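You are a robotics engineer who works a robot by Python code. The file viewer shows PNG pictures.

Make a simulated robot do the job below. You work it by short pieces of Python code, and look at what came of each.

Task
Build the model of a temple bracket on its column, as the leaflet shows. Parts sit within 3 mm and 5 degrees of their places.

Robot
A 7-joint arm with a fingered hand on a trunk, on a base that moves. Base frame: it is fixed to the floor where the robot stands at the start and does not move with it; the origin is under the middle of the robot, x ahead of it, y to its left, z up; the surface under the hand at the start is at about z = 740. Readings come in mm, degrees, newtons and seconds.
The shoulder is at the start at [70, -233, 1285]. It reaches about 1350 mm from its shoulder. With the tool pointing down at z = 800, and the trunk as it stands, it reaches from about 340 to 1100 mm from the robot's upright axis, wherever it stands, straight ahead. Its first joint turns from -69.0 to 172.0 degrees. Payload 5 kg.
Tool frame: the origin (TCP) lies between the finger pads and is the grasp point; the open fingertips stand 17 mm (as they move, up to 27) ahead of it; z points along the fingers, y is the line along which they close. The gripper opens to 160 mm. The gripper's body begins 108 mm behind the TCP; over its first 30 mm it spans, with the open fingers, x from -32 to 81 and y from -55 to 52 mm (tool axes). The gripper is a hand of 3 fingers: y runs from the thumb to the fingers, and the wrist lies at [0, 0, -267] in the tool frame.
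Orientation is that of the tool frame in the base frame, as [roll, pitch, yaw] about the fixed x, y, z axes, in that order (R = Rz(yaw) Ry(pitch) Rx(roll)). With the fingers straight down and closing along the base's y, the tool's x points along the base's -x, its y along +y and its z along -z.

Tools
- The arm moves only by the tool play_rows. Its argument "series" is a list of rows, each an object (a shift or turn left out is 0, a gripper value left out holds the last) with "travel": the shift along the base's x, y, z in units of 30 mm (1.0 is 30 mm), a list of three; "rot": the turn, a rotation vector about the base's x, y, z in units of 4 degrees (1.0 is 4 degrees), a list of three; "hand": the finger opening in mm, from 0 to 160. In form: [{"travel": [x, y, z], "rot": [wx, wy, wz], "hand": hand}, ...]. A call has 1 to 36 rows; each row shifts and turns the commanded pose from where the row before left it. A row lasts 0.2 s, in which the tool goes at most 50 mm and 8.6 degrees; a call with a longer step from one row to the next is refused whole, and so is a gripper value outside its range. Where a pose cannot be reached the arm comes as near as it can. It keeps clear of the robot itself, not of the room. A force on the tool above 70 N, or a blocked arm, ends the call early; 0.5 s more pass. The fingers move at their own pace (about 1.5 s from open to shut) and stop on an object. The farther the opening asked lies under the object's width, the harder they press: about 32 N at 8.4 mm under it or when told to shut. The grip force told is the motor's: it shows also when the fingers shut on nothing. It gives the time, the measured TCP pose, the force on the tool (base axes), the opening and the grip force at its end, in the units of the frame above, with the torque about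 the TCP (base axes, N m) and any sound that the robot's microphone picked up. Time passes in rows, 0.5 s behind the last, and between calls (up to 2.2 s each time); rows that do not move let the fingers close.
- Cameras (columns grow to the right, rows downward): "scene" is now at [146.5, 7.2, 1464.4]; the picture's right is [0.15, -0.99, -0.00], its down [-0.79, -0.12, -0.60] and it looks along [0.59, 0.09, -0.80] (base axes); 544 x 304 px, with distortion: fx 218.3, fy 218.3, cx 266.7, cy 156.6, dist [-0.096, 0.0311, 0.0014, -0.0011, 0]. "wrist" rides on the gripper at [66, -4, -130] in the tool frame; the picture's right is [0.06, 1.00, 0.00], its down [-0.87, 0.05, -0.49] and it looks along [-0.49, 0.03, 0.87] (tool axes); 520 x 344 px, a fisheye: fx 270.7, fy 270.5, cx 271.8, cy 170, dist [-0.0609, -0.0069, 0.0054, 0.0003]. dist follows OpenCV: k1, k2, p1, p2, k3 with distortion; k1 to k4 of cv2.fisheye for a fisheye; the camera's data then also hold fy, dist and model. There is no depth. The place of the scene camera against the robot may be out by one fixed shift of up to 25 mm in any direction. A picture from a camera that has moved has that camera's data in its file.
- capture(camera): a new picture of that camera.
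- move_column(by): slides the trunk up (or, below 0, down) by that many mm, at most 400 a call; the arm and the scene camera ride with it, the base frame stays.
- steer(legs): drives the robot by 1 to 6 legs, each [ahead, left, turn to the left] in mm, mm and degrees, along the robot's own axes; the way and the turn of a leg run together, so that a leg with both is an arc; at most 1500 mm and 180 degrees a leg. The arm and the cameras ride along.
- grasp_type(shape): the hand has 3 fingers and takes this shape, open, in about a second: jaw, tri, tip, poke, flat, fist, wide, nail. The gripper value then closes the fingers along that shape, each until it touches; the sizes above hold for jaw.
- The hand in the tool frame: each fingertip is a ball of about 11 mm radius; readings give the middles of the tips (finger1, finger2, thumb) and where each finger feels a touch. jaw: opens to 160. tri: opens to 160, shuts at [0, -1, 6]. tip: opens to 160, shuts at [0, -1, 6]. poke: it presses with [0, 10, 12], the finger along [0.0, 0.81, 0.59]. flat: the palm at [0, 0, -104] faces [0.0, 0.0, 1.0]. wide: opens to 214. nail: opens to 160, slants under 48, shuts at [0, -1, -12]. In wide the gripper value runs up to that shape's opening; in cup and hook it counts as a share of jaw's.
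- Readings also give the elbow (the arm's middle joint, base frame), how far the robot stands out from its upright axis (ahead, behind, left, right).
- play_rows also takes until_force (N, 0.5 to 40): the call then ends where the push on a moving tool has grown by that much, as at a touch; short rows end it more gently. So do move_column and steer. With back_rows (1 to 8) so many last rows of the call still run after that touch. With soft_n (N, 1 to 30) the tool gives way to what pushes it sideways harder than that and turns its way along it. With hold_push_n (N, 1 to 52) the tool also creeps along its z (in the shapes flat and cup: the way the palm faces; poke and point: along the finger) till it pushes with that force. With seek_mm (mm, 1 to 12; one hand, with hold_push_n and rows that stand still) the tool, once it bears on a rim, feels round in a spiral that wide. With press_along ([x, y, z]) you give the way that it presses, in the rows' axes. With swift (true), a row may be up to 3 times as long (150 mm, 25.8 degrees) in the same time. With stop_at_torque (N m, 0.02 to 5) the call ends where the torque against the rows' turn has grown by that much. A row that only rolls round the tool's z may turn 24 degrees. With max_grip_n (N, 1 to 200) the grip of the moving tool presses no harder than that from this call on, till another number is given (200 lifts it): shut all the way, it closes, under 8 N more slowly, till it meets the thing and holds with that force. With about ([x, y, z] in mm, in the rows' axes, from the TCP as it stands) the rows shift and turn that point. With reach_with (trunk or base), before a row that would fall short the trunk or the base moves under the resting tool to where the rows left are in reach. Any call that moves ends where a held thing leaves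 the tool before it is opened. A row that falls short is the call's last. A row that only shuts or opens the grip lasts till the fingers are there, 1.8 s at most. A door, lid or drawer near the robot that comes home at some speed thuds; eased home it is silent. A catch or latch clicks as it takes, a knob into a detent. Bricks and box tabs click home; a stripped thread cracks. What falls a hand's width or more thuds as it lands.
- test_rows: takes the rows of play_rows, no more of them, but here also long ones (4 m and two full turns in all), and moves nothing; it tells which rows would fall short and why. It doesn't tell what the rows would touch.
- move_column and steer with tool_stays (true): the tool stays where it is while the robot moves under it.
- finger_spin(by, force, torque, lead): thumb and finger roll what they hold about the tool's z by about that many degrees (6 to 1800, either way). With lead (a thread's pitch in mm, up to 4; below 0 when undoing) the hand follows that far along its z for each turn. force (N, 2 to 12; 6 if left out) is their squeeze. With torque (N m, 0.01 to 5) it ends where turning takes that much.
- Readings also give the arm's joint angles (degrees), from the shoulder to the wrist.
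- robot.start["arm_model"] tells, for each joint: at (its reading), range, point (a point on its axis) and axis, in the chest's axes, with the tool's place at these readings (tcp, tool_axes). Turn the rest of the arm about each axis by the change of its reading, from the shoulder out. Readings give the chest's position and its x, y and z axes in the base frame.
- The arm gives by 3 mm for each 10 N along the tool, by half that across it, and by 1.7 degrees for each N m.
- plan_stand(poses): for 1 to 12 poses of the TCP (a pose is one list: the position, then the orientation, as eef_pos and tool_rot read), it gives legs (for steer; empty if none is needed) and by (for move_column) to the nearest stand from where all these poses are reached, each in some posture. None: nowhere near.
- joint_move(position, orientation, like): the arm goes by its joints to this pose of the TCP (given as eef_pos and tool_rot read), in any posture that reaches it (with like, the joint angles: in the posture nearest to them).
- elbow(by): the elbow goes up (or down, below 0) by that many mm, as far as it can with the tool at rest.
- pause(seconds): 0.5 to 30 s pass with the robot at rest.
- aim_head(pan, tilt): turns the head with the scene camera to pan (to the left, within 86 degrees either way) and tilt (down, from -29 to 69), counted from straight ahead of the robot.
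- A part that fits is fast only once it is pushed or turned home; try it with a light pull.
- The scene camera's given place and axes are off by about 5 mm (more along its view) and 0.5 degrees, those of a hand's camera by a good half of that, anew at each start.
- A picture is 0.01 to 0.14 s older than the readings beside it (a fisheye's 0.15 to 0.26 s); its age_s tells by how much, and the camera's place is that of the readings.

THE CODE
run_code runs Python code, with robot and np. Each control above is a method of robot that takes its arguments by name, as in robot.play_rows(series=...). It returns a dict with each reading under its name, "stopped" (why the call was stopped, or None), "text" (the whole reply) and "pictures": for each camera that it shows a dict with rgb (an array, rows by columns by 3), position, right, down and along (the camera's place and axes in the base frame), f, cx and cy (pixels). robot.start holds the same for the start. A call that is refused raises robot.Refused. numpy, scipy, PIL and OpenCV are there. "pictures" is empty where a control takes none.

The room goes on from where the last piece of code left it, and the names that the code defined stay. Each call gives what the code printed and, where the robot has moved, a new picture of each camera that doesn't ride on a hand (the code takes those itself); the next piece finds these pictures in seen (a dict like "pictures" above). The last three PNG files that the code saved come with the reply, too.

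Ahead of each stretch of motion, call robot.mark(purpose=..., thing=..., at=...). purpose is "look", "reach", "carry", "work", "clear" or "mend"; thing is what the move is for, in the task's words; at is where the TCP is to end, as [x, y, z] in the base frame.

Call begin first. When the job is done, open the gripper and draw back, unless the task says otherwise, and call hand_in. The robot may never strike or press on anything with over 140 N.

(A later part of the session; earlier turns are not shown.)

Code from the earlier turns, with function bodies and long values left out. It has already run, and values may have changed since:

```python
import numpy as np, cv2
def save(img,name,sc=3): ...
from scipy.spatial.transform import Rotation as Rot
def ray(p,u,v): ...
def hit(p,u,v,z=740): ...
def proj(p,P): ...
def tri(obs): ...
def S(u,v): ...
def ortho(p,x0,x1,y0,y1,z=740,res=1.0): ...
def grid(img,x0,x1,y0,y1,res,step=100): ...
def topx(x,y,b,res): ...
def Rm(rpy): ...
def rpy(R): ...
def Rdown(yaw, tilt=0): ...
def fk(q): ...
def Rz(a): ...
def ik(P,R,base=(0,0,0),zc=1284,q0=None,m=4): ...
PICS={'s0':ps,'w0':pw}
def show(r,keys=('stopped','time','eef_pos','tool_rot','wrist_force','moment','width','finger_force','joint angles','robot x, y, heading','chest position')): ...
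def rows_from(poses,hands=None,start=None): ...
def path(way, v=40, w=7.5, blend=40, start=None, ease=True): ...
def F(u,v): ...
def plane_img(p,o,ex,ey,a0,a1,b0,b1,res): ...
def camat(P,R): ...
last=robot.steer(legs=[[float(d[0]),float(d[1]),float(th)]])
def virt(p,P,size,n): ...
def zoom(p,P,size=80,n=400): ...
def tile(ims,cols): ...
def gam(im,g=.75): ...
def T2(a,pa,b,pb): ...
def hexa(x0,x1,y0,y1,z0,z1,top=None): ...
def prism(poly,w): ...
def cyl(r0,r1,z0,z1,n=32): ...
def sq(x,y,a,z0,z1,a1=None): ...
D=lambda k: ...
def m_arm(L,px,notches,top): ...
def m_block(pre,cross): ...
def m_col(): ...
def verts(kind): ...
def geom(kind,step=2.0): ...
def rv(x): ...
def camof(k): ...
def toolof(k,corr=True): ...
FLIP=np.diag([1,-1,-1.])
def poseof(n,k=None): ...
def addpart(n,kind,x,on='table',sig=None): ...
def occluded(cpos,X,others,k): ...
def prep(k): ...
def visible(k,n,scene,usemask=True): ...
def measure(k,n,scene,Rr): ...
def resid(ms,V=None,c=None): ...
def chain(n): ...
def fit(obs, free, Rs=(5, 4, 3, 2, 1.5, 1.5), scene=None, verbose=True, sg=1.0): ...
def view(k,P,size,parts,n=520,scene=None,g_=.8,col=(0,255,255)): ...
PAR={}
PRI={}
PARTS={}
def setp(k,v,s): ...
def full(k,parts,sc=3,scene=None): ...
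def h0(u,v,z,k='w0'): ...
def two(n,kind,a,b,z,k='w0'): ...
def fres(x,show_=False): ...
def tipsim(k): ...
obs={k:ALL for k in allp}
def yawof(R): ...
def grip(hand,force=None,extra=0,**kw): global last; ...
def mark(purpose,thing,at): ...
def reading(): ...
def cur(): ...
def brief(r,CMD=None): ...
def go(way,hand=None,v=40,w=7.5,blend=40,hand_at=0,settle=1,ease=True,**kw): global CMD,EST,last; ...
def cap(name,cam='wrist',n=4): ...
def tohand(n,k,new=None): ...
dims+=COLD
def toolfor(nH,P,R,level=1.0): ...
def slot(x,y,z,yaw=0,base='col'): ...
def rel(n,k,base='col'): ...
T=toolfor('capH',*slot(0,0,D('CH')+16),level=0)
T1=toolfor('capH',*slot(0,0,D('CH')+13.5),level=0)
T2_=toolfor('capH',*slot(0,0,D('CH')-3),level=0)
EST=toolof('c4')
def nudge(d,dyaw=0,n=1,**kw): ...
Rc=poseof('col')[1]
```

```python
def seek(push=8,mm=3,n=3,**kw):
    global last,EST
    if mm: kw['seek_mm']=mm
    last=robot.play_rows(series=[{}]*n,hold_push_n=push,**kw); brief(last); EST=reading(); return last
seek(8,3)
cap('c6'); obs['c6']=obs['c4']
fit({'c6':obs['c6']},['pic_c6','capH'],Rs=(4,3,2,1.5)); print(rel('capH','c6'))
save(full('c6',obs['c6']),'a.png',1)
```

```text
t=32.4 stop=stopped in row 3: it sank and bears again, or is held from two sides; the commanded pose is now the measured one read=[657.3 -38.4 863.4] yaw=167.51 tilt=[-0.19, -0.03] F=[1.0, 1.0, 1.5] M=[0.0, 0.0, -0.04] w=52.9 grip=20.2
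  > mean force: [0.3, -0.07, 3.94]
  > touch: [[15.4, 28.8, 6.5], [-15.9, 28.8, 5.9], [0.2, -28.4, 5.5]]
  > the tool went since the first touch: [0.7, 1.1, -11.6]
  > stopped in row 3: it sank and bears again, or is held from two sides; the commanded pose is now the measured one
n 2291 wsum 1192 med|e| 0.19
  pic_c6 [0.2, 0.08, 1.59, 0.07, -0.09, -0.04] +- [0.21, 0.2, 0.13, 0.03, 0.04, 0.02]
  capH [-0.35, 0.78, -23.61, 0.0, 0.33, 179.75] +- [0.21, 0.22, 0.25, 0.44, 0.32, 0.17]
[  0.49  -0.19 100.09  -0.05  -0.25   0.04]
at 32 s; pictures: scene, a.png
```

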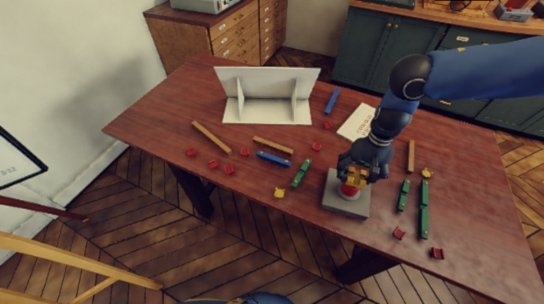

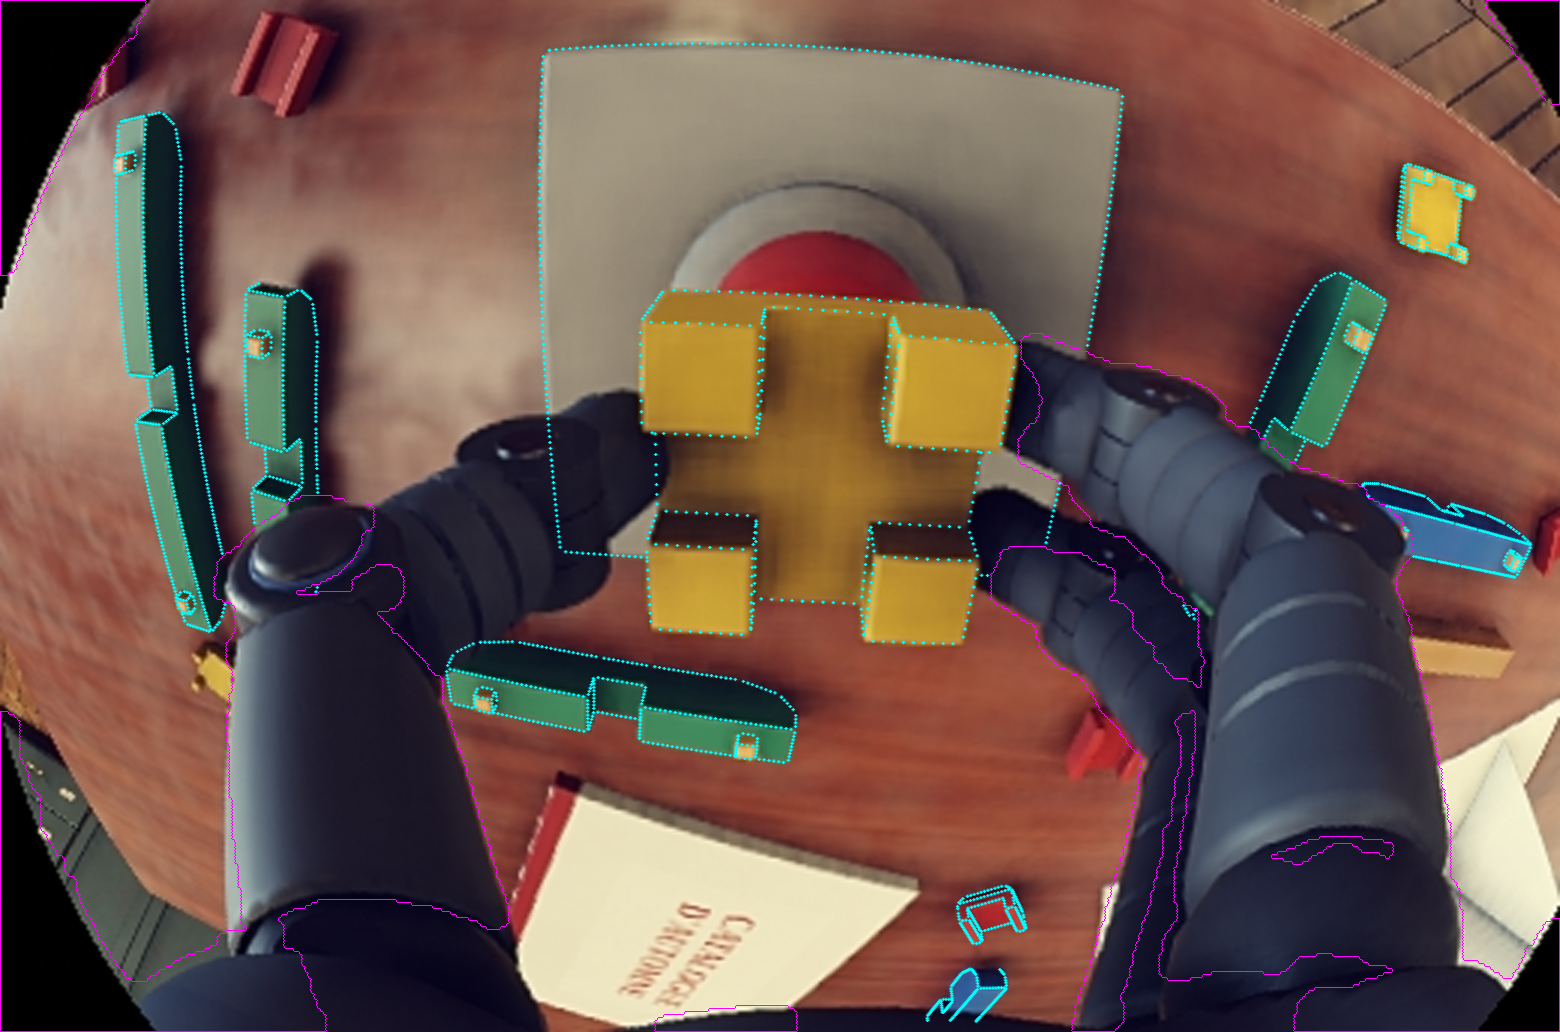

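```python
EST=toolof('c6')
def placed(n,x,sig=(1,1,.5,.3,.3,1.5)): addpart(n+'P',PARTS[n]['kind'],x,'col',list(sig))
placed('cap',[.3,-.1,D('CH'),0,0,0])
def grasp_pose(n,off,zb,yaw_near):
    # part centre lies at +off along tool x; finger-ball middles zb over the part's bottom
    P,R=poseof(n); y=yawof(R); per=90 if PARTS[n]['kind'] in('yel','cap') else 180
    y=y+per*np.round((yaw_near-y)/per); Rt=Rdown(y)
    return P-off*Rt[:,0]+[0,0,zb+5.6],Rt
P,R=cur(); mark('clear','capital block (step 2)',P+[0,0,45])
grip(76)
G=grasp_pose('g1',30,18.5,160); print(G[0],yawof(G[1])); mark('reach','short green arm (step 3)',G[0])
go([(P+[0,0,50],R),(P+[45,85,50],Rdown(162)),(G[0]+[0,0,65],G[1]),G],hand=46,hand_at=4,blend=30)
cap('g1a'); obs['g1a']=['g1','bs','ws1','r1','col','y1','r6']
fit({'g1a':obs['g1a']},['pic_g1a'],Rs=(4,3,2,1.5)); tohand('g1','g1a')
save(full('g1a',obs['g1a']),'a.png',1)
```

```text
t=33.6 stop=None read=[657.  -38.6 863.2] yaw=167.52 tilt=[-0.15, -0.11] F=[0.5, -0.3, 0.3] M=[0.0, 0.02, 0.01] w=74.5 grip=0.0
  > mean force: [0.06, 0.45, 0.31]
  tips [[15.2, 48.9, 5.9], [-15.0, 47.9, 6.0], [0.1, -49.3, 4.6]]
[755.63 113.87 764.89] 155.22487146049468
t=36.3 stop=None read=[755.6 113.7 761.9] yaw=155.52 tilt=[-0.02, -0.03] F=[-0.1, 0.2, 0.4] M=[0.05, -0.01, 0.0] w=45.5 grip=0.0 err=[-0.1 -0.2 -3. ] [-0.03, 0.02, 0.3]
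  > touch: [[16.3, 54.7, -1.7], -, -]
n 848 wsum 548 med|e| 0.26
  pic_g1a [0.43, 0.2, 0.12, -0.08, -0.21, 0.05] +- [0.15, 0.14, 0.15, 0.05, 0.05, 0.03]
in hand [ 30.72   0.02 -21.7   -0.06  -0.12 179.63]
at 36 s; pictures: scene, a.png
```

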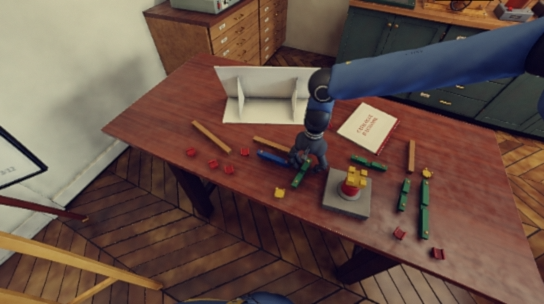

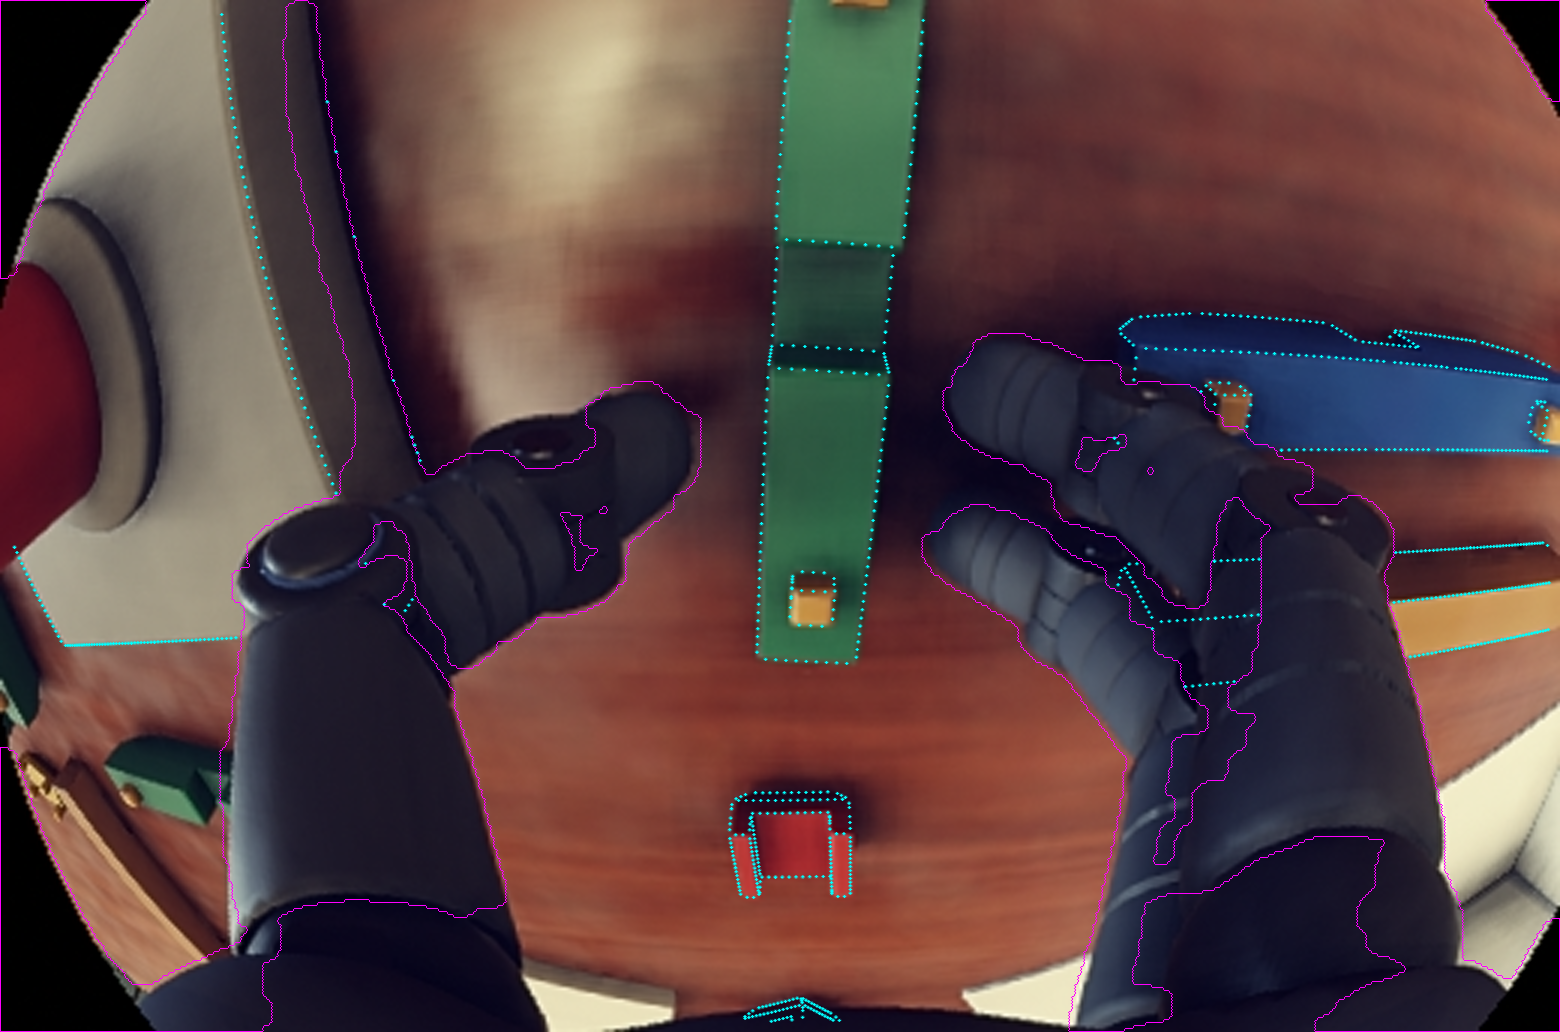

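```python
EST=toolof('g1a')
def close_at(d=(0,0,0),dyaw=0,force=20,hand=0):
    global last,EST
    rows=[]
    if np.linalg.norm(d)>.3 or abs(dyaw)>.3:
        rows=[{'travel':[float(x)/30 for x in d],'rot':[0,0,float(dyaw)/4]}]; EST=(EST[0]+np.array(d),Rz(dyaw)@EST[1])
    last=robot.play_rows(series=rows+[{'hand':hand}],max_grip_n=force); brief(last); print('  tips',last['fingertips'])
close_at((0,0,2.4))
cap('g1b'); PAR['g1H'][2]-=2.4; PRI['g1H']=(PAR['g1H'].copy(),PRI['g1H'][1])
obs['g1b']=['g1H','bs','ws1','r1','col','r6']
fit({'g1b':obs['g1b']},['g1H','pic_g1b'],Rs=(4,3,2,1.5))
save(full('g1b',obs['g1b']),'a.png',1)
```

```text
t=38.2 stop=None read=[755.2 113.3 765.2] yaw=155.46 tilt=[0.03, -0.07] F=[-0.8, -0.6, 0.0] M=[-0.01, -0.02, 0.02] w=16.7 grip=20.5
  > touch: [[16.3, 9.9, 5.9], [-14.5, 10.0, 5.8], [0.4, -8.9, 4.8]]
  tips [[15.1, 19.4, 6.1], [-14.9, 17.6, 5.7], [0.4, -19.4, 4.1]]
n 935 wsum 603 med|e| 0.20
  g1H [30.0, 0.07, -24.97, 0.33, 0.63, 177.04] +- [0.31, 0.28, 0.56, 0.67, 0.44, 0.09]
  pic_g1b [0.42, -0.32, -0.49, -0.04, -0.21, 0.17] +- [0.16, 0.24, 0.19, 0.05, 0.05, 0.04]
at 38 s; pictures: scene, a.png
```

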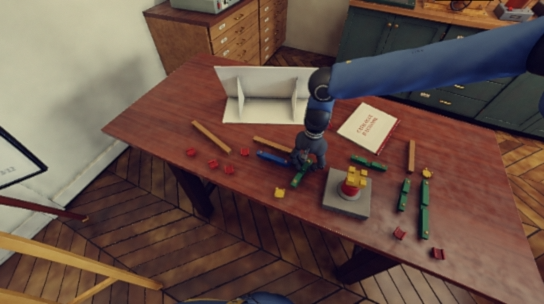

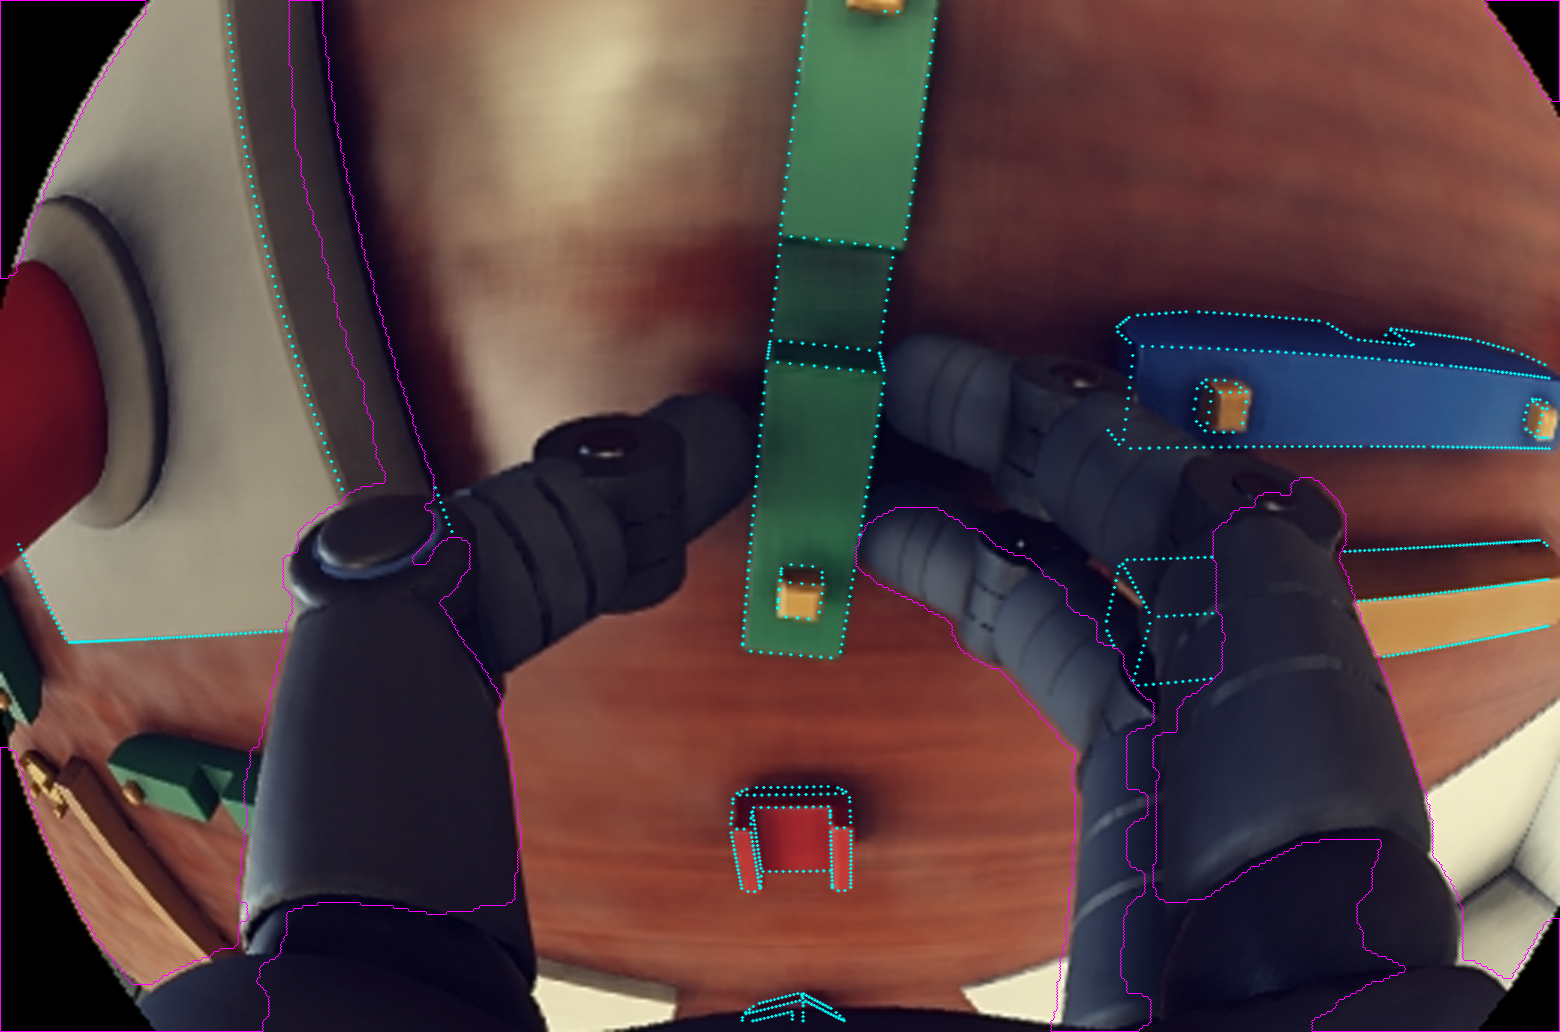

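```python
src2=r'''
def finger_caps(tips):
    out=[]
    for i,t in enumerate(tips):
        t=np.array(t); s=1 if i<2 else -1
        if i<2: pts=[(t,10),(t+[0,s*20,-16],12),(t+[0,s*40,-42],14),(np.array([t[0],40+.25*(t[1]-11),-112]),15)]
        else: pts=[(t,11.5),(t+[0,s*17,-15],13.5),(t+[0,s*37,-43],15),(np.array([t[0],-38+.25*(t[1]+11),-112]),17)]
        for (a,ra),(b,rb) in zip(pts[:-1],pts[1:]):
            for u in np.linspace(0,1,8): out.append((a+(b-a)*u,ra+(rb-ra)*u))
    return out
_prep0=prep
def prep(k):
    p=PICS[k]; new='f3' not in p; p=_prep0(k)
    if new and 'tips' in p and p['model']=='fisheye':
        c=camof(k); P,R=toolof(k); m=np.zeros(p['mask'].shape,np.uint8); th=np.arange(0,6.28,.3)
        for X,r in finger_caps(p['tips']):
            X=P+R@X; d=X-c['position']; d/=np.linalg.norm(d); a=np.cross(d,R[:,0]+.3*R[:,2]); a/=np.linalg.norm(a); b_=np.cross(d,a)
            cv2.fillConvexPoly(m,np.round(proj(c,X+r*(np.cos(th)[:,None]*a+np.sin(th)[:,None]*b_))).astype(np.int32),1)
        near=cv2.dilate(m,np.ones((25,25),np.uint8))>0; near[300:]=True; near[:,:60]=True; near[:,470:]=True
        p['mask']=(p['mask']&near)|(m>0)
    return p
'''
exec(src2)
for k in PICS: PICS[k].pop('f3',None)
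EST=toolof('g1b')
ZK=D('CH')+D('Khf')
def myaw(nH,want,tool_yaw):
    # yaw of the slot (in the column's frame) that keeps the tool near tool_yaw
    per=90 if PARTS[nH]['kind'] in('yel','cap') else 180
    y=tool_yaw+PAR[nH][5]-PAR['col'][5]; return want+per*np.round((y-want)/per)
T=toolfor('g1H',*slot(.3,-.1,D('CH')+D('KH')+5,myaw('g1H',0,167)),level=0); print(T[0],yawof(T[1]))
P,R=cur(); mark('carry','short green arm (step 3)',T[0]-[0,0,15])
go([(P+[0,0,120],R),((P[0]-20,P[1]-50,T[0][2]+30),Rdown(162)),(T[0]+[0,0,28],T[1]),T],blend=40,v=35)
cap('g1c'); obs['g1c']=['g1H','capP','col','g2','gl','g3','r6','y1','bl']
fit({'g1c':obs['g1c']},['g1H','pic_g1c','capP'],Rs=(4,3,2,1.5)); print(rel('g1H','g1c'))
save(full('g1c',obs['g1c']),'a.png',1)
```

```text
[686.35 -43.89 905.26] 170.14705084469875
t=40.9 stop=None read=[685.  -45.2 906. ] yaw=169.91 tilt=[-0.44, 0.21] F=[0.1, 0.4, -0.6] M=[0.0, 0.0, 0.0] w=16.6 grip=19.8 err=[-1.4 -1.3  0.7] [0.21, 0.45, -0.24]
  > touch: [[15.4, 12.0, 6.8], [-15.8, 10.2, 5.8], [-0.2, -9.0, 3.9]]
n 1994 wsum 901 med|e| 0.17
  g1H [30.19, -0.75, -23.84, 1.88, -0.02, 176.96] +- [0.4, 0.25, 0.75, 0.64, 0.53, 0.13]
  pic_g1c [0.55, 1.06, -0.1, 0.01, 0.04, 0.01] +- [0.27, 0.26, 0.17, 0.04, 0.05, 0.03]
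  capP [-0.24, 0.21, 100.08, -0.05, -0.07, 0.58] +- [0.27, 0.22, 0.4, 0.28, 0.29, 0.25]
[ -0.94   0.32 141.28  -1.74   0.43  -0.31]
at 41 s; pictures: scene, a.png
```

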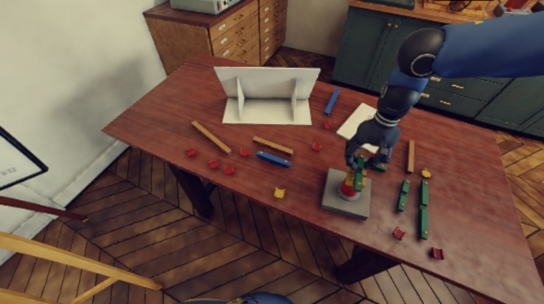

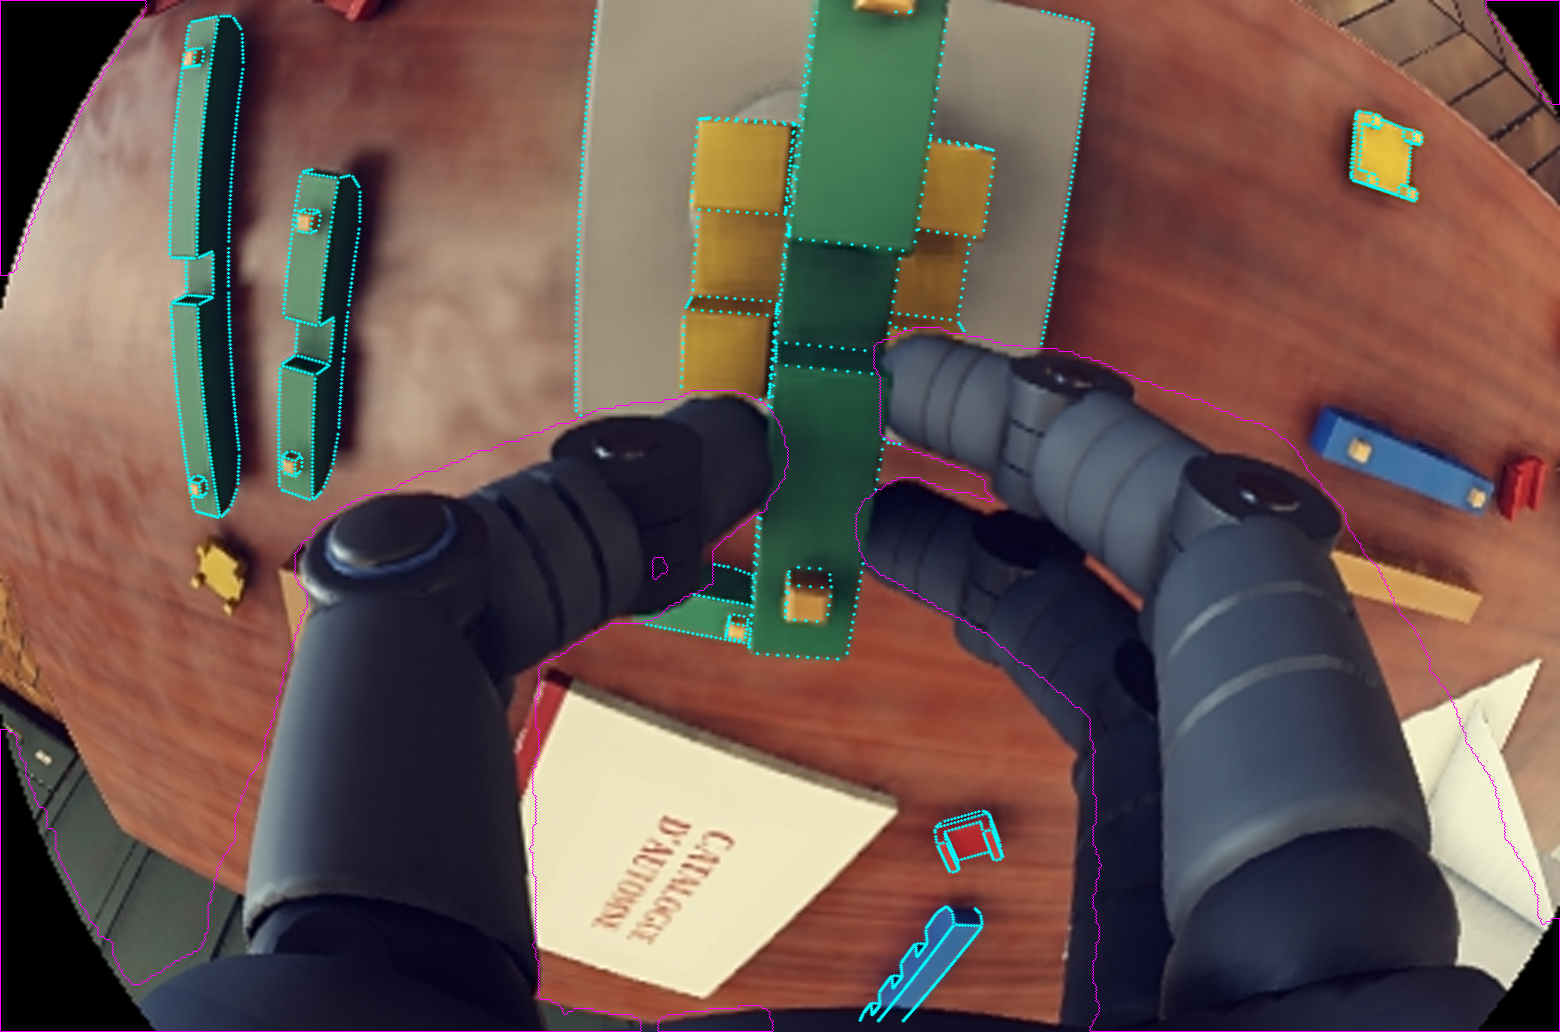

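```python
EST=toolof('g1c')
yw=myaw('g1H',.5,167)
T1=toolfor('g1H',*slot(0,.15,D('CH')+D('KH')+3,yw),level=.4); T2_=toolfor('g1H',*slot(0,.15,ZK+3.5,yw),level=.4)
go([T1,T2_],v=3.5,blend=0.1,ease=False,settle=1,until_force=3)
def check(k,parts,free,nH=None,Rs=(3,2,1.5),img=True):
    cap(k); obs[k]=parts; fit({k:parts},free+['pic_'+k],Rs=Rs)
    global EST
    EST=toolof(k)
    if nH: print('rel',rel(nH,k))
    if img: save(full(k,parts),'a.png',1)
check('g1d',obs['g1c'],['g1H','capP'],'g1H')
```

```text
t=42.6 stop=stopped in row 6: the force on the tool changed by as much as was asked; the commanded pose now lies on the row's line, as far along as the tool got read=[686.2 -44.6 894.6] yaw=170.76 tilt=[0.25, 0.37] F=[1.2, -0.8, 1.3] M=[-0.04, 0.01, -0.01] w=16.6 grip=20.6 err=[ 0.1 -0.1  3.8] [-0.37, -0.13, 0.03]
  > touch: [[16.1, 11.6, 5.7], [-14.6, 9.7, 5.8], [0.1, -10.0, 6.5]]
  > stopped in row 6: the force on the tool changed by as much as was asked; the commanded pose now lies on the row's line, as far along as the tool got
n 1951 wsum 924 med|e| 0.18
  g1H [30.42, -0.72, -23.3, 1.44, -0.12, 176.86] +- [0.41, 0.17, 0.77, 0.52, 0.53, 0.14]
  capP [0.4, 0.47, 100.05, -0.06, -0.01, 0.35] +- [0.27, 0.2, 0.38, 0.27, 0.28, 0.22]
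  pic_g1d [1.28, 0.07, 0.38, -0.01, 0.04, -0.08] +- [0.25, 0.25, 0.17, 0.04, 0.04, 0.03]
rel [  0.15  -0.16 130.08  -1.04  -0.19   0.41]
at 43 s; pictures: scene, a.png
```

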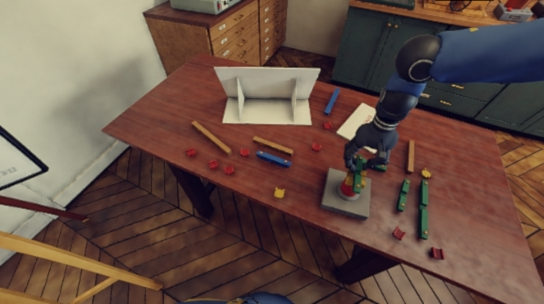

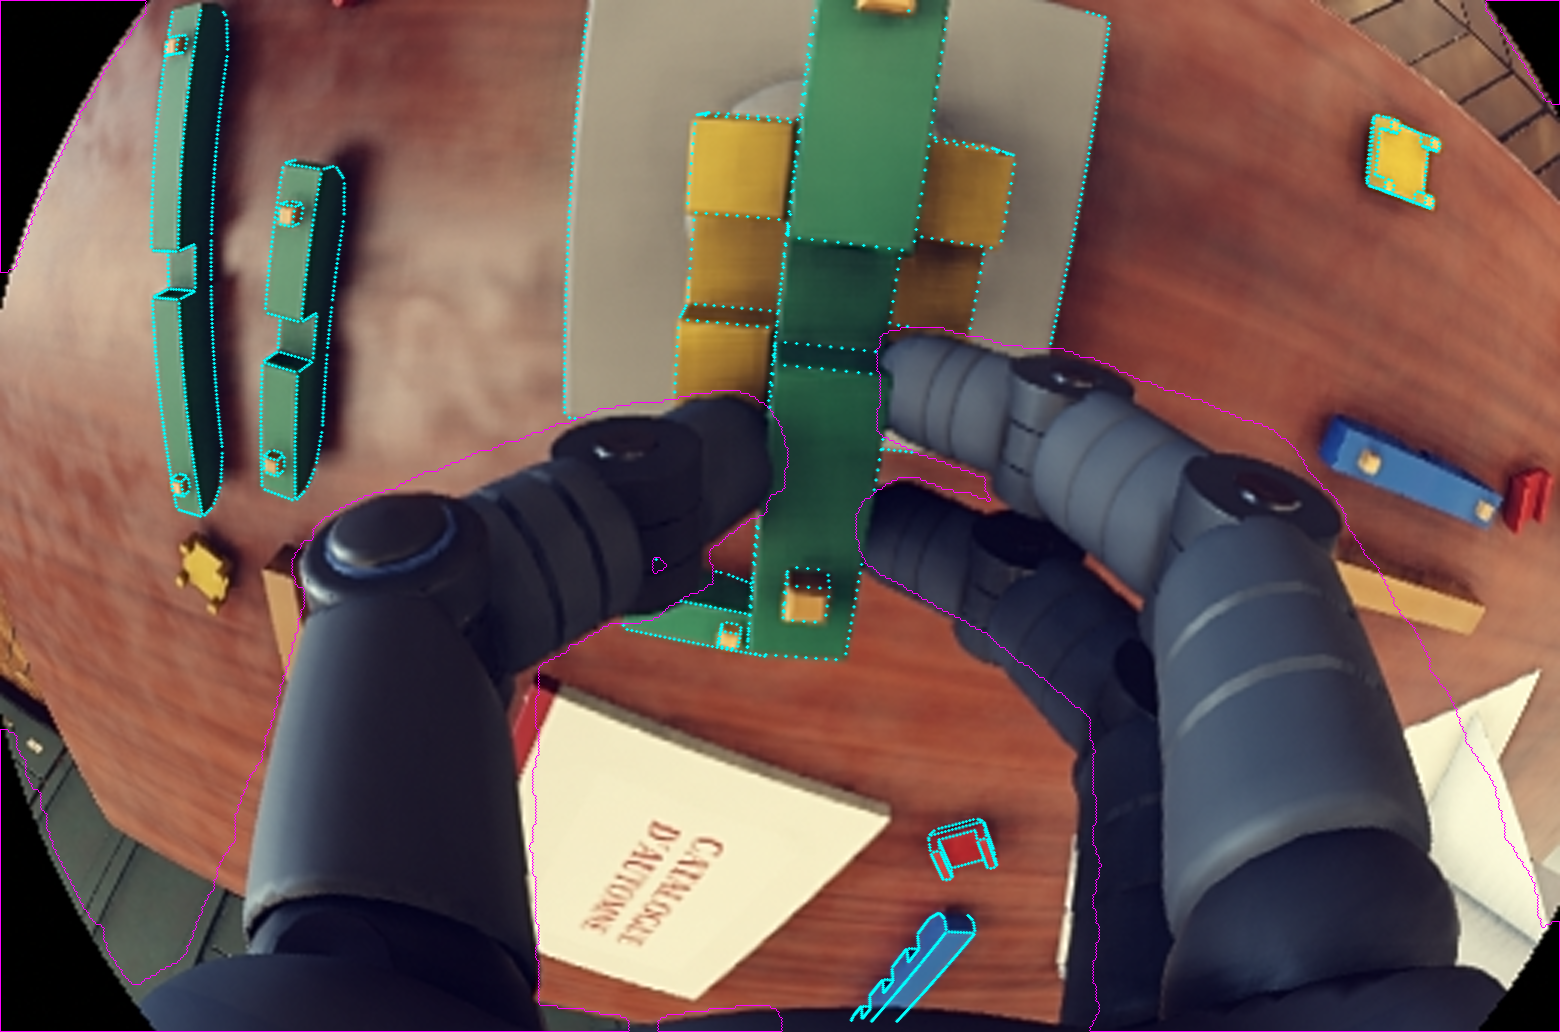

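```python
nudge(Rc@[.1,.4,-4],n=2,until_force=6)
check('g1e',obs['g1c'],['g1H','capP'],'g1H')
```

```text
t=43.7 stop=stopped in row 3: the force on the tool changed by as much as was asked; the commanded pose now lies on the row's line, as far along as the tool got read=[686.8 -45.8 893.9] yaw=170.72 tilt=[0.21, 0.37] F=[0.3, -0.1, 2.1] M=[-0.02, 0.0, -0.01] w=16.7 grip=20.0 err=[ 0.2 -1.5  3.6] [0.03, 0.1, -0.02]
  > touch: [[16.2, 11.6, 5.9], [-15.4, 10.4, 5.9], [0.0, -10.1, 6.0]]
  > stopped in row 3: the force on the tool changed by as much as was asked; the commanded pose now lies on the row's line, as far along as the tool got
n 1960 wsum 970 med|e| 0.19
  g1H [30.43, -0.85, -23.22, 1.04, -0.24, 176.86] +- [0.36, 0.12, 0.68, 0.37, 0.48, 0.11]
  capP [0.82, 0.38, 100.09, -0.07, 0.03, 0.48] +- [0.27, 0.21, 0.39, 0.28, 0.28, 0.23]
  pic_g1e [0.31, 0.22, 0.71, 0.01, -0.01, -0.01] +- [0.26, 0.25, 0.17, 0.04, 0.04, 0.03]
rel [  0.76  -0.07 130.05  -0.64   0.     0.4 ]
at 44 s; pictures: scene, a.png
```

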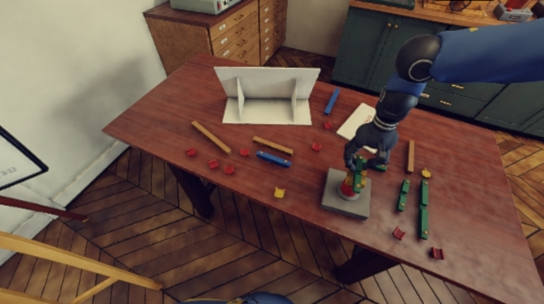

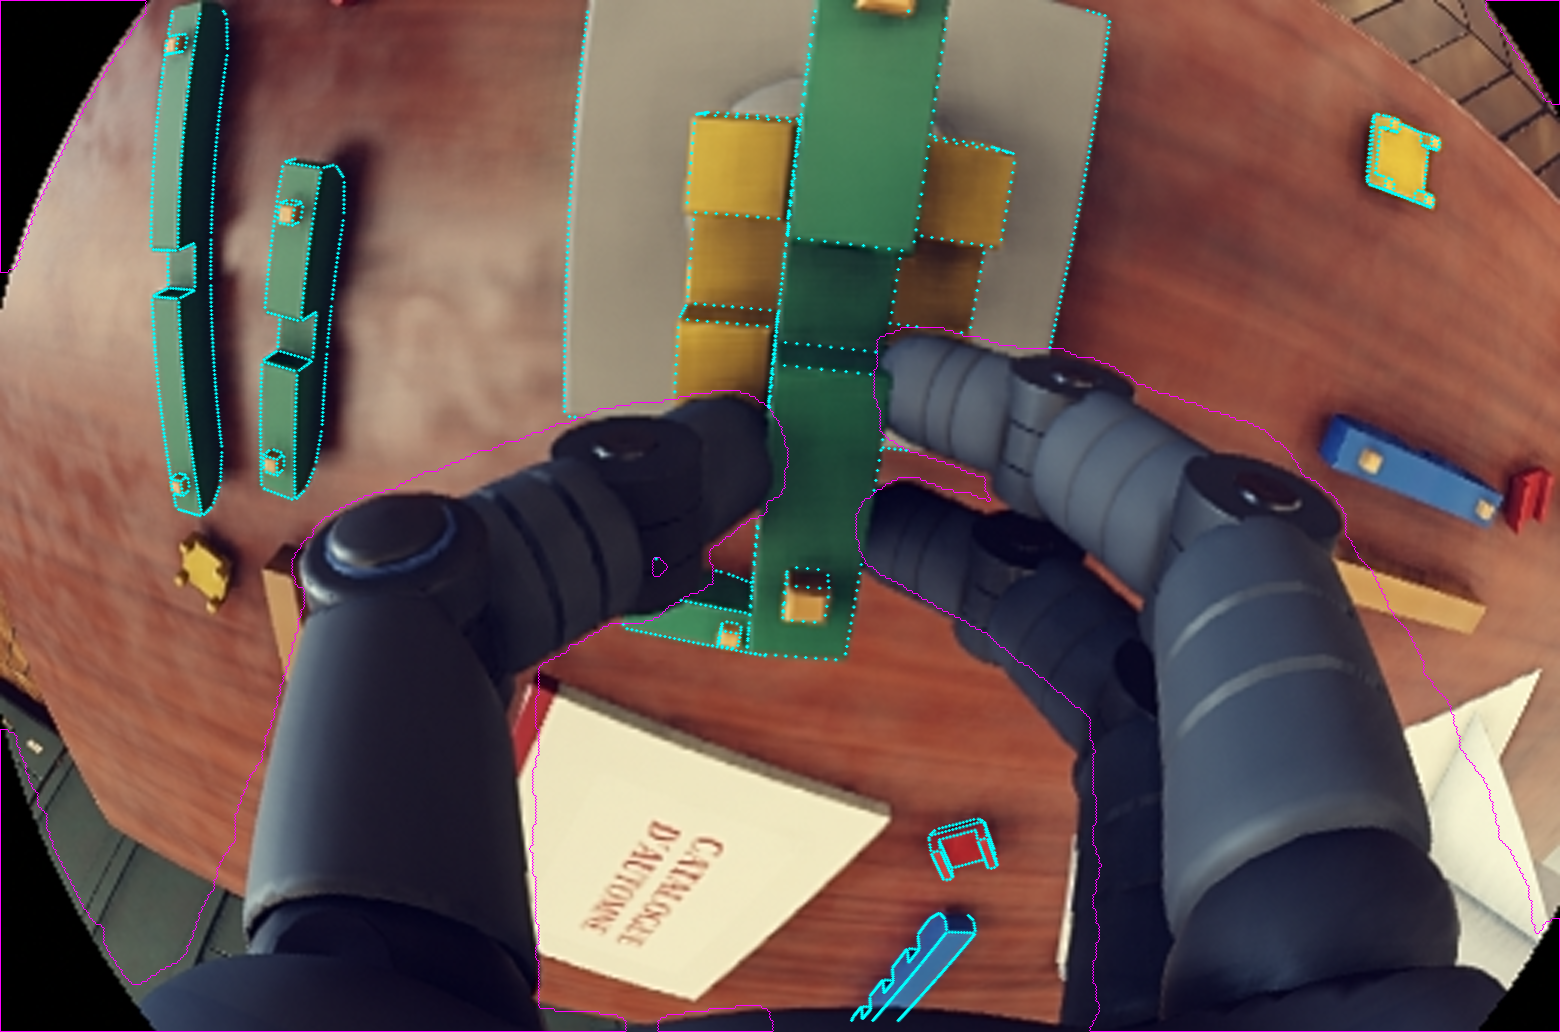

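```python
mark('clear','short green arm (step 3)',EST[0]+[0,0,50])
grip(40,extra=1)
placed('g1',[.8,.3,ZK,0,0,180.4],(2,1,2,1,1,1.5))
check('g1f',['g1P','capP','col','g2','gl','g3','r6','y1','bl'],['g1P','capP'],Rs=(5,4,3,2,1.5))
```

```text
t=45.2 stop=None read=[686.5 -45.8 893.5] yaw=170.72 tilt=[0.22, 0.46] F=[-0.1, 0.5, 0.6] M=[0.02, 0.0, -0.04] w=41.1 grip=0.0
  > mean force: [0.33, 0.12, 1.3]
  > touch: [[19.2, 31.1, 18.0], -, -]
  tips [[14.9, 32.3, 5.3], [-15.1, 31.6, 6.9], [0.6, -32.8, 5.4]]
n 2082 wsum 1066 med|e| 0.20
  g1P [2.11, 0.37, 124.26, -0.15, -0.36, 180.37] +- [0.37, 0.23, 0.64, 0.46, 0.46, 0.1]
  capP [0.31, 0.68, 100.05, -0.09, -0.06, 0.12] +- [0.24, 0.21, 0.37, 0.28, 0.28, 0.21]
  pic_g1f [0.11, 0.23, 0.6, -0.03, -0.04, -0.02] +- [0.24, 0.24, 0.16, 0.04, 0.04, 0.03]
at 45 s; pictures: scene, a.png
```

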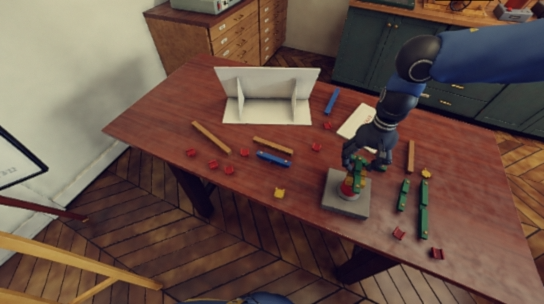

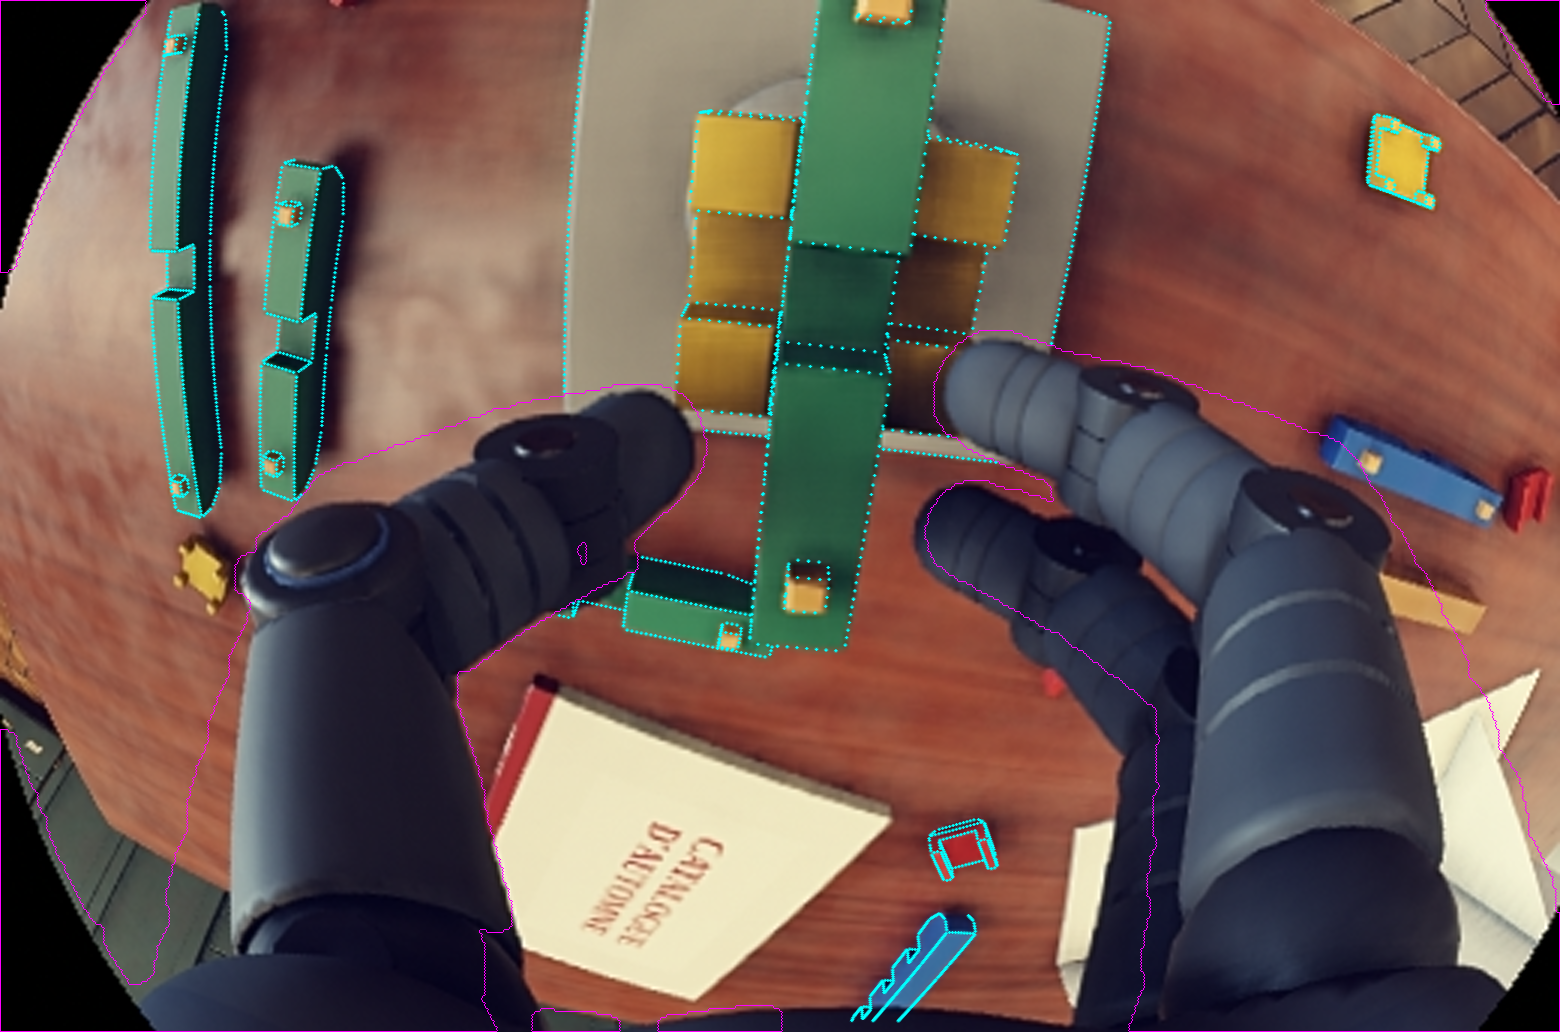

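```python
import copy
def clone(n,new): PARTS[new]=dict(PARTS[n]); PAR[new]=PAR[n].copy(); PRI[new]=(PRI[n][0].copy(),PRI[n][1].copy())
clone('bs','bs2'); fit({'g1b':['bs2'],'g1e':['bs2'],'g1f':['bs2']},['bs2'],Rs=(4,3,2))
GO={k:[n for n in obs[k] if not n.endswith('H')] for k in ['w0','w1','w4','w5','w6','w7','c0','c2','c3','c6','g1a','g1f']}
GO['g1a']=['g1','ws1','r1','col','r6']; GO['g1f']+=['bs2']
SC={k:obs[k] for k in GO}
for k in ('c2','c3','c6'): clone('capH','capH'+k); GO[k]=GO[k]+['capH'+k]; SC[k]=GO[k]
PARTS['g1P']['on']='capP'; PAR['g1P'][:]=[2,-.3,22.5,0,0,180.2]; PRI['g1P']=(PAR['g1P'].copy(),np.array([3,1,3,.01,.01,2]))
PRI['capP']=(np.array([0,0,100.15,0,0,0]),np.array([1,1,.01,.01,.01,2])); PAR['capP'][2:5]=[100.15,0,0]
for k in dims: PRI[k]=(PAR[k].copy(),PRI[k][1])
fr=sorted({n for v in GO.values() for n in v})
_=fit(GO,fr+dims+['he6','tz']+['pic_'+k for k in GO],Rs=(2.5,2,1.5,1.5),scene=SC)
save(np.hstack([view('g1f','capP',100,['capP','g1P'],760),gam(zoom(camof('g1f'),poseof('capP')[0]+[0,0,20],100,760)[0],.6)]),'b.png',1)
```

```text
n 795 wsum 302 med|e| 0.19
  bs2 [784.53, 239.74, 0.0, 0.0, 0.0, 71.03] +- [0.1, 0.2, 0.01, 0.01, 0.01, 0.1]
n 26178 wsum 10607 med|e| 0.15
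  bl [1187.07, -31.04, 0.0, 0.0, 0.0, -20.4] +- [1.43, 1.29, 0.01, 0.01, 0.01, 0.23]
  bs [783.91, 238.79, 0.0, 0.0, 0.0, 71.55] +- [0.69, 0.71, 0.01, 0.01, 0.01, 0.13]
  bs2 [784.13, 239.76, 0.0, 0.0, 0.0, 71.06] +- [0.8, 1.05, 0.01, 0.01, 0.01, 0.33]
  cap [709.07, 268.04, 0.0, 0.0, 0.0, 46.24] +- [0.68, 0.69, 0.01, 0.01, 0.01, 0.16]
  capHc2 [-0.46, 0.46, -23.99, 0.28, 0.48, 179.82] +- [0.66, 0.65, 0.83, 0.5, 0.36, 0.23]
  capHc3 [-0.41, 0.38, -23.95, 0.12, 0.32, 179.94] +- [0.65, 0.65, 0.83, 0.49, 0.35, 0.22]
  capHc6 [-0.43, 0.59, -23.81, -0.04, 0.45, 179.87] +- [0.65, 0.65, 0.83, 0.48, 0.35, 0.22]
  capP [0.16, 0.81, 100.15, 0.0, 0.0, 0.13] +- [0.23, 0.18, 0.01, 0.01, 0.01, 0.21]
  col [656.81, -38.66, 0.0, 0.0, 0.0, -12.73] +- [0.65, 0.63, 0.01, 0.01, 0.01, 0.13]
  g1 [728.41, 126.5, 0.0, 0.0, 0.0, -24.67] +- [0.61, 0.62, 0.01, 0.01, 0.01, 0.13]
  g1P [1.56, -0.34, 24.7, 0.0, 0.0, 180.24] +- [0.23, 0.12, 0.5, 0.01, 0.01, 0.22]
  g2 [669.58, -254.53, 0.0, 0.0, 0.0, -24.86] +- [0.92, 0.82, 0.01, 0.01, 0.01, 0.17]
  g3 [801.59, -143.46, 0.0, 0.0, 0.0, 70.79] +- [0.83, 0.79, 0.01, 0.01, 0.01, 0.2]
  gl [623.22, -317.15, 0.0, 0.0, 0.0, -18.36] +- [1.02, 0.9, 0.01, 0.01, 0.01, 0.14]
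  r1 [869.7, 62.66, 0.0, 0.0, 0.0, -19.55] +- [0.77, 0.77, 0.01, 0.01, 0.01, 0.55]
  r2 [811.8, 360.79, 0.0, 0.0, 0.0, 9.55] +- [0.85, 0.86, 0.01, 0.01, 0.01, 0.55]
  r3 [717.62, 408.28, 0.0, 0.0, 0.0, 20.84] +- [0.87, 0.87, 0.01, 0.01, 0.01, 0.59]
  r4 [736.13, 476.35, 0.0, 0.0, 0.0, 124.09] +- [0.98, 1.02, 0.01, 0.01, 0.01, 0.94]
  r5 [788.38, 586.77, 0.0, 0.0, 0.0, 125.07] +- [1.22, 1.38, 0.01, 0.01, 0.01, 1.91]
  r6 [1005.36, 7.91, 0.0, 0.0, 0.0, 14.2] +- [0.98, 0.97, 0.01, 0.01, 0.01, 0.89]
  wl [880.29, 526.1, 0.0, 0.0, 0.0, 52.78] +- [1.15, 1.29, 0.01, 0.01, 0.01, 0.14]
  ws1 [855.54, 249.15, 0.0, 0.0, 0.0, 69.62] +- [0.75, 0.8, 0.01, 0.01, 0.01, 0.14]
  ws2 [861.72, -338.87, 0.0, 0.0, 0.0, -18.97] +- [1.25, 1.04, 0.01, 0.01, 0.01, 0.26]
  y1 [635.24, 205.65, 0.0, 0.0, 0.0, -8.24] +- [0.63, 0.63, 0.01, 0.01, 0.01, 0.42]
  y2 [779.29, -381.53, 0.0, 0.0, 0.0, 134.95] +- [1.29, 1.15, 0.01, 0.01, 0.01, 2.01]
  he6 [-1.6, -1.69, 0.77, -0.05, 0.2, 0.09] +- [0.6, 0.6, 0.89, 0.05, 0.07, 0.1]
  pic_w0 [0.43, -0.23, 0.02, -0.04, -0.01, -0.05] +- [0.56, 0.54, 0.5, 0.05, 0.05, 0.04]
  pic_w1 [-0.39, -1.07, 0.16, -0.03, 0.01, -0.12] +- [0.95, 0.84, 0.57, 0.08, 0.12, 0.06]
  pic_w4 [0.64, -2.11, 2.11, -0.18, 0.04, 0.12] +- [0.99, 1.0, 0.81, 0.11, 0.11, 0.07]
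  pic_w5 [1.24, 1.5, -1.47, -0.0, 0.1, 0.01] +- [0.82, 0.75, 0.53, 0.08, 0.09, 0.04]
  pic_w6 [0.18, 1.71, 0.79, -0.01, -0.02, 0.03] +- [0.68, 0.63, 0.47, 0.07, 0.09, 0.04]
  pic_w7 [-0.21, -0.77, -0.55, -0.05, 0.04, 0.46] +- [0.66, 0.63, 0.42, 0.06, 0.09, 0.05]
  pic_c0 [-1.94, 0.05, -0.25, 0.01, 0.07, -0.09] +- [0.63, 0.62, 0.43, 0.06, 0.07, 0.06]
  pic_c2 [0.67, -0.52, -0.48, 0.08, 0.07, -0.02] +- [0.4, 0.4, 0.34, 0.04, 0.05, 0.04]
  pic_c3 [0.55, -1.16, -0.38, 0.02, 0.02, 0.01] +- [0.39, 0.4, 0.34, 0.05, 0.05, 0.04]
  pic_c6 [0.5, -0.05, 1.59, 0.07, -0.06, -0.04] +- [0.39, 0.39, 0.34, 0.04, 0.05, 0.04]
  pic_g1a [0.6, 0.08, 0.64, -0.07, -0.08, 0.02] +- [0.51, 0.51, 0.43, 0.06, 0.06, 0.05]
  pic_g1f [0.33, 0.2, 0.59, -0.03, -0.01, -0.02] +- [0.39, 0.4, 0.34, 0.05, 0.05, 0.04]
w=19.87(0.06) h=25.57(0.17) nw=21.51(0.15) he=10.11(1.84) cl=23.87(3.72) ps=7.63(0.19) ph=6.42(0.18) pc=1.00(0.30) pt=7.77(0.16) Ls=144.07(0.30) px=54.10(0.13) Lws=180.31(0.46) Lwl=260.92(1.34) ww=20.07(0.12) wh=23.25(0.21) Ka=58.28(0.17) Kc=21.11(0.10) Kht=13.41(0.41) Khf=22.96(0.34) KH=34.92(0.31) Kb=42.98(2.52) Ra=32.04(0.11) Rc=21.24(0.16) Rht=6.56(0.34) Rhf=11.31(0.24) RH=19.02(0.24) Rb=23.58(0.55) Ll=239.35(0.67) pxl=102.14(0.32) Lb=224.66(1.67) Pa=159.03(0.28) Ph=34.75(0.30) CH=100.50(0.64) Crt=25.04(0.13) Ts=15.92(0.57) Th=11.38(1.02) Tt=15.47(0.46) tz=740.63(0.90)
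at 45 s; pictures: b.png
```

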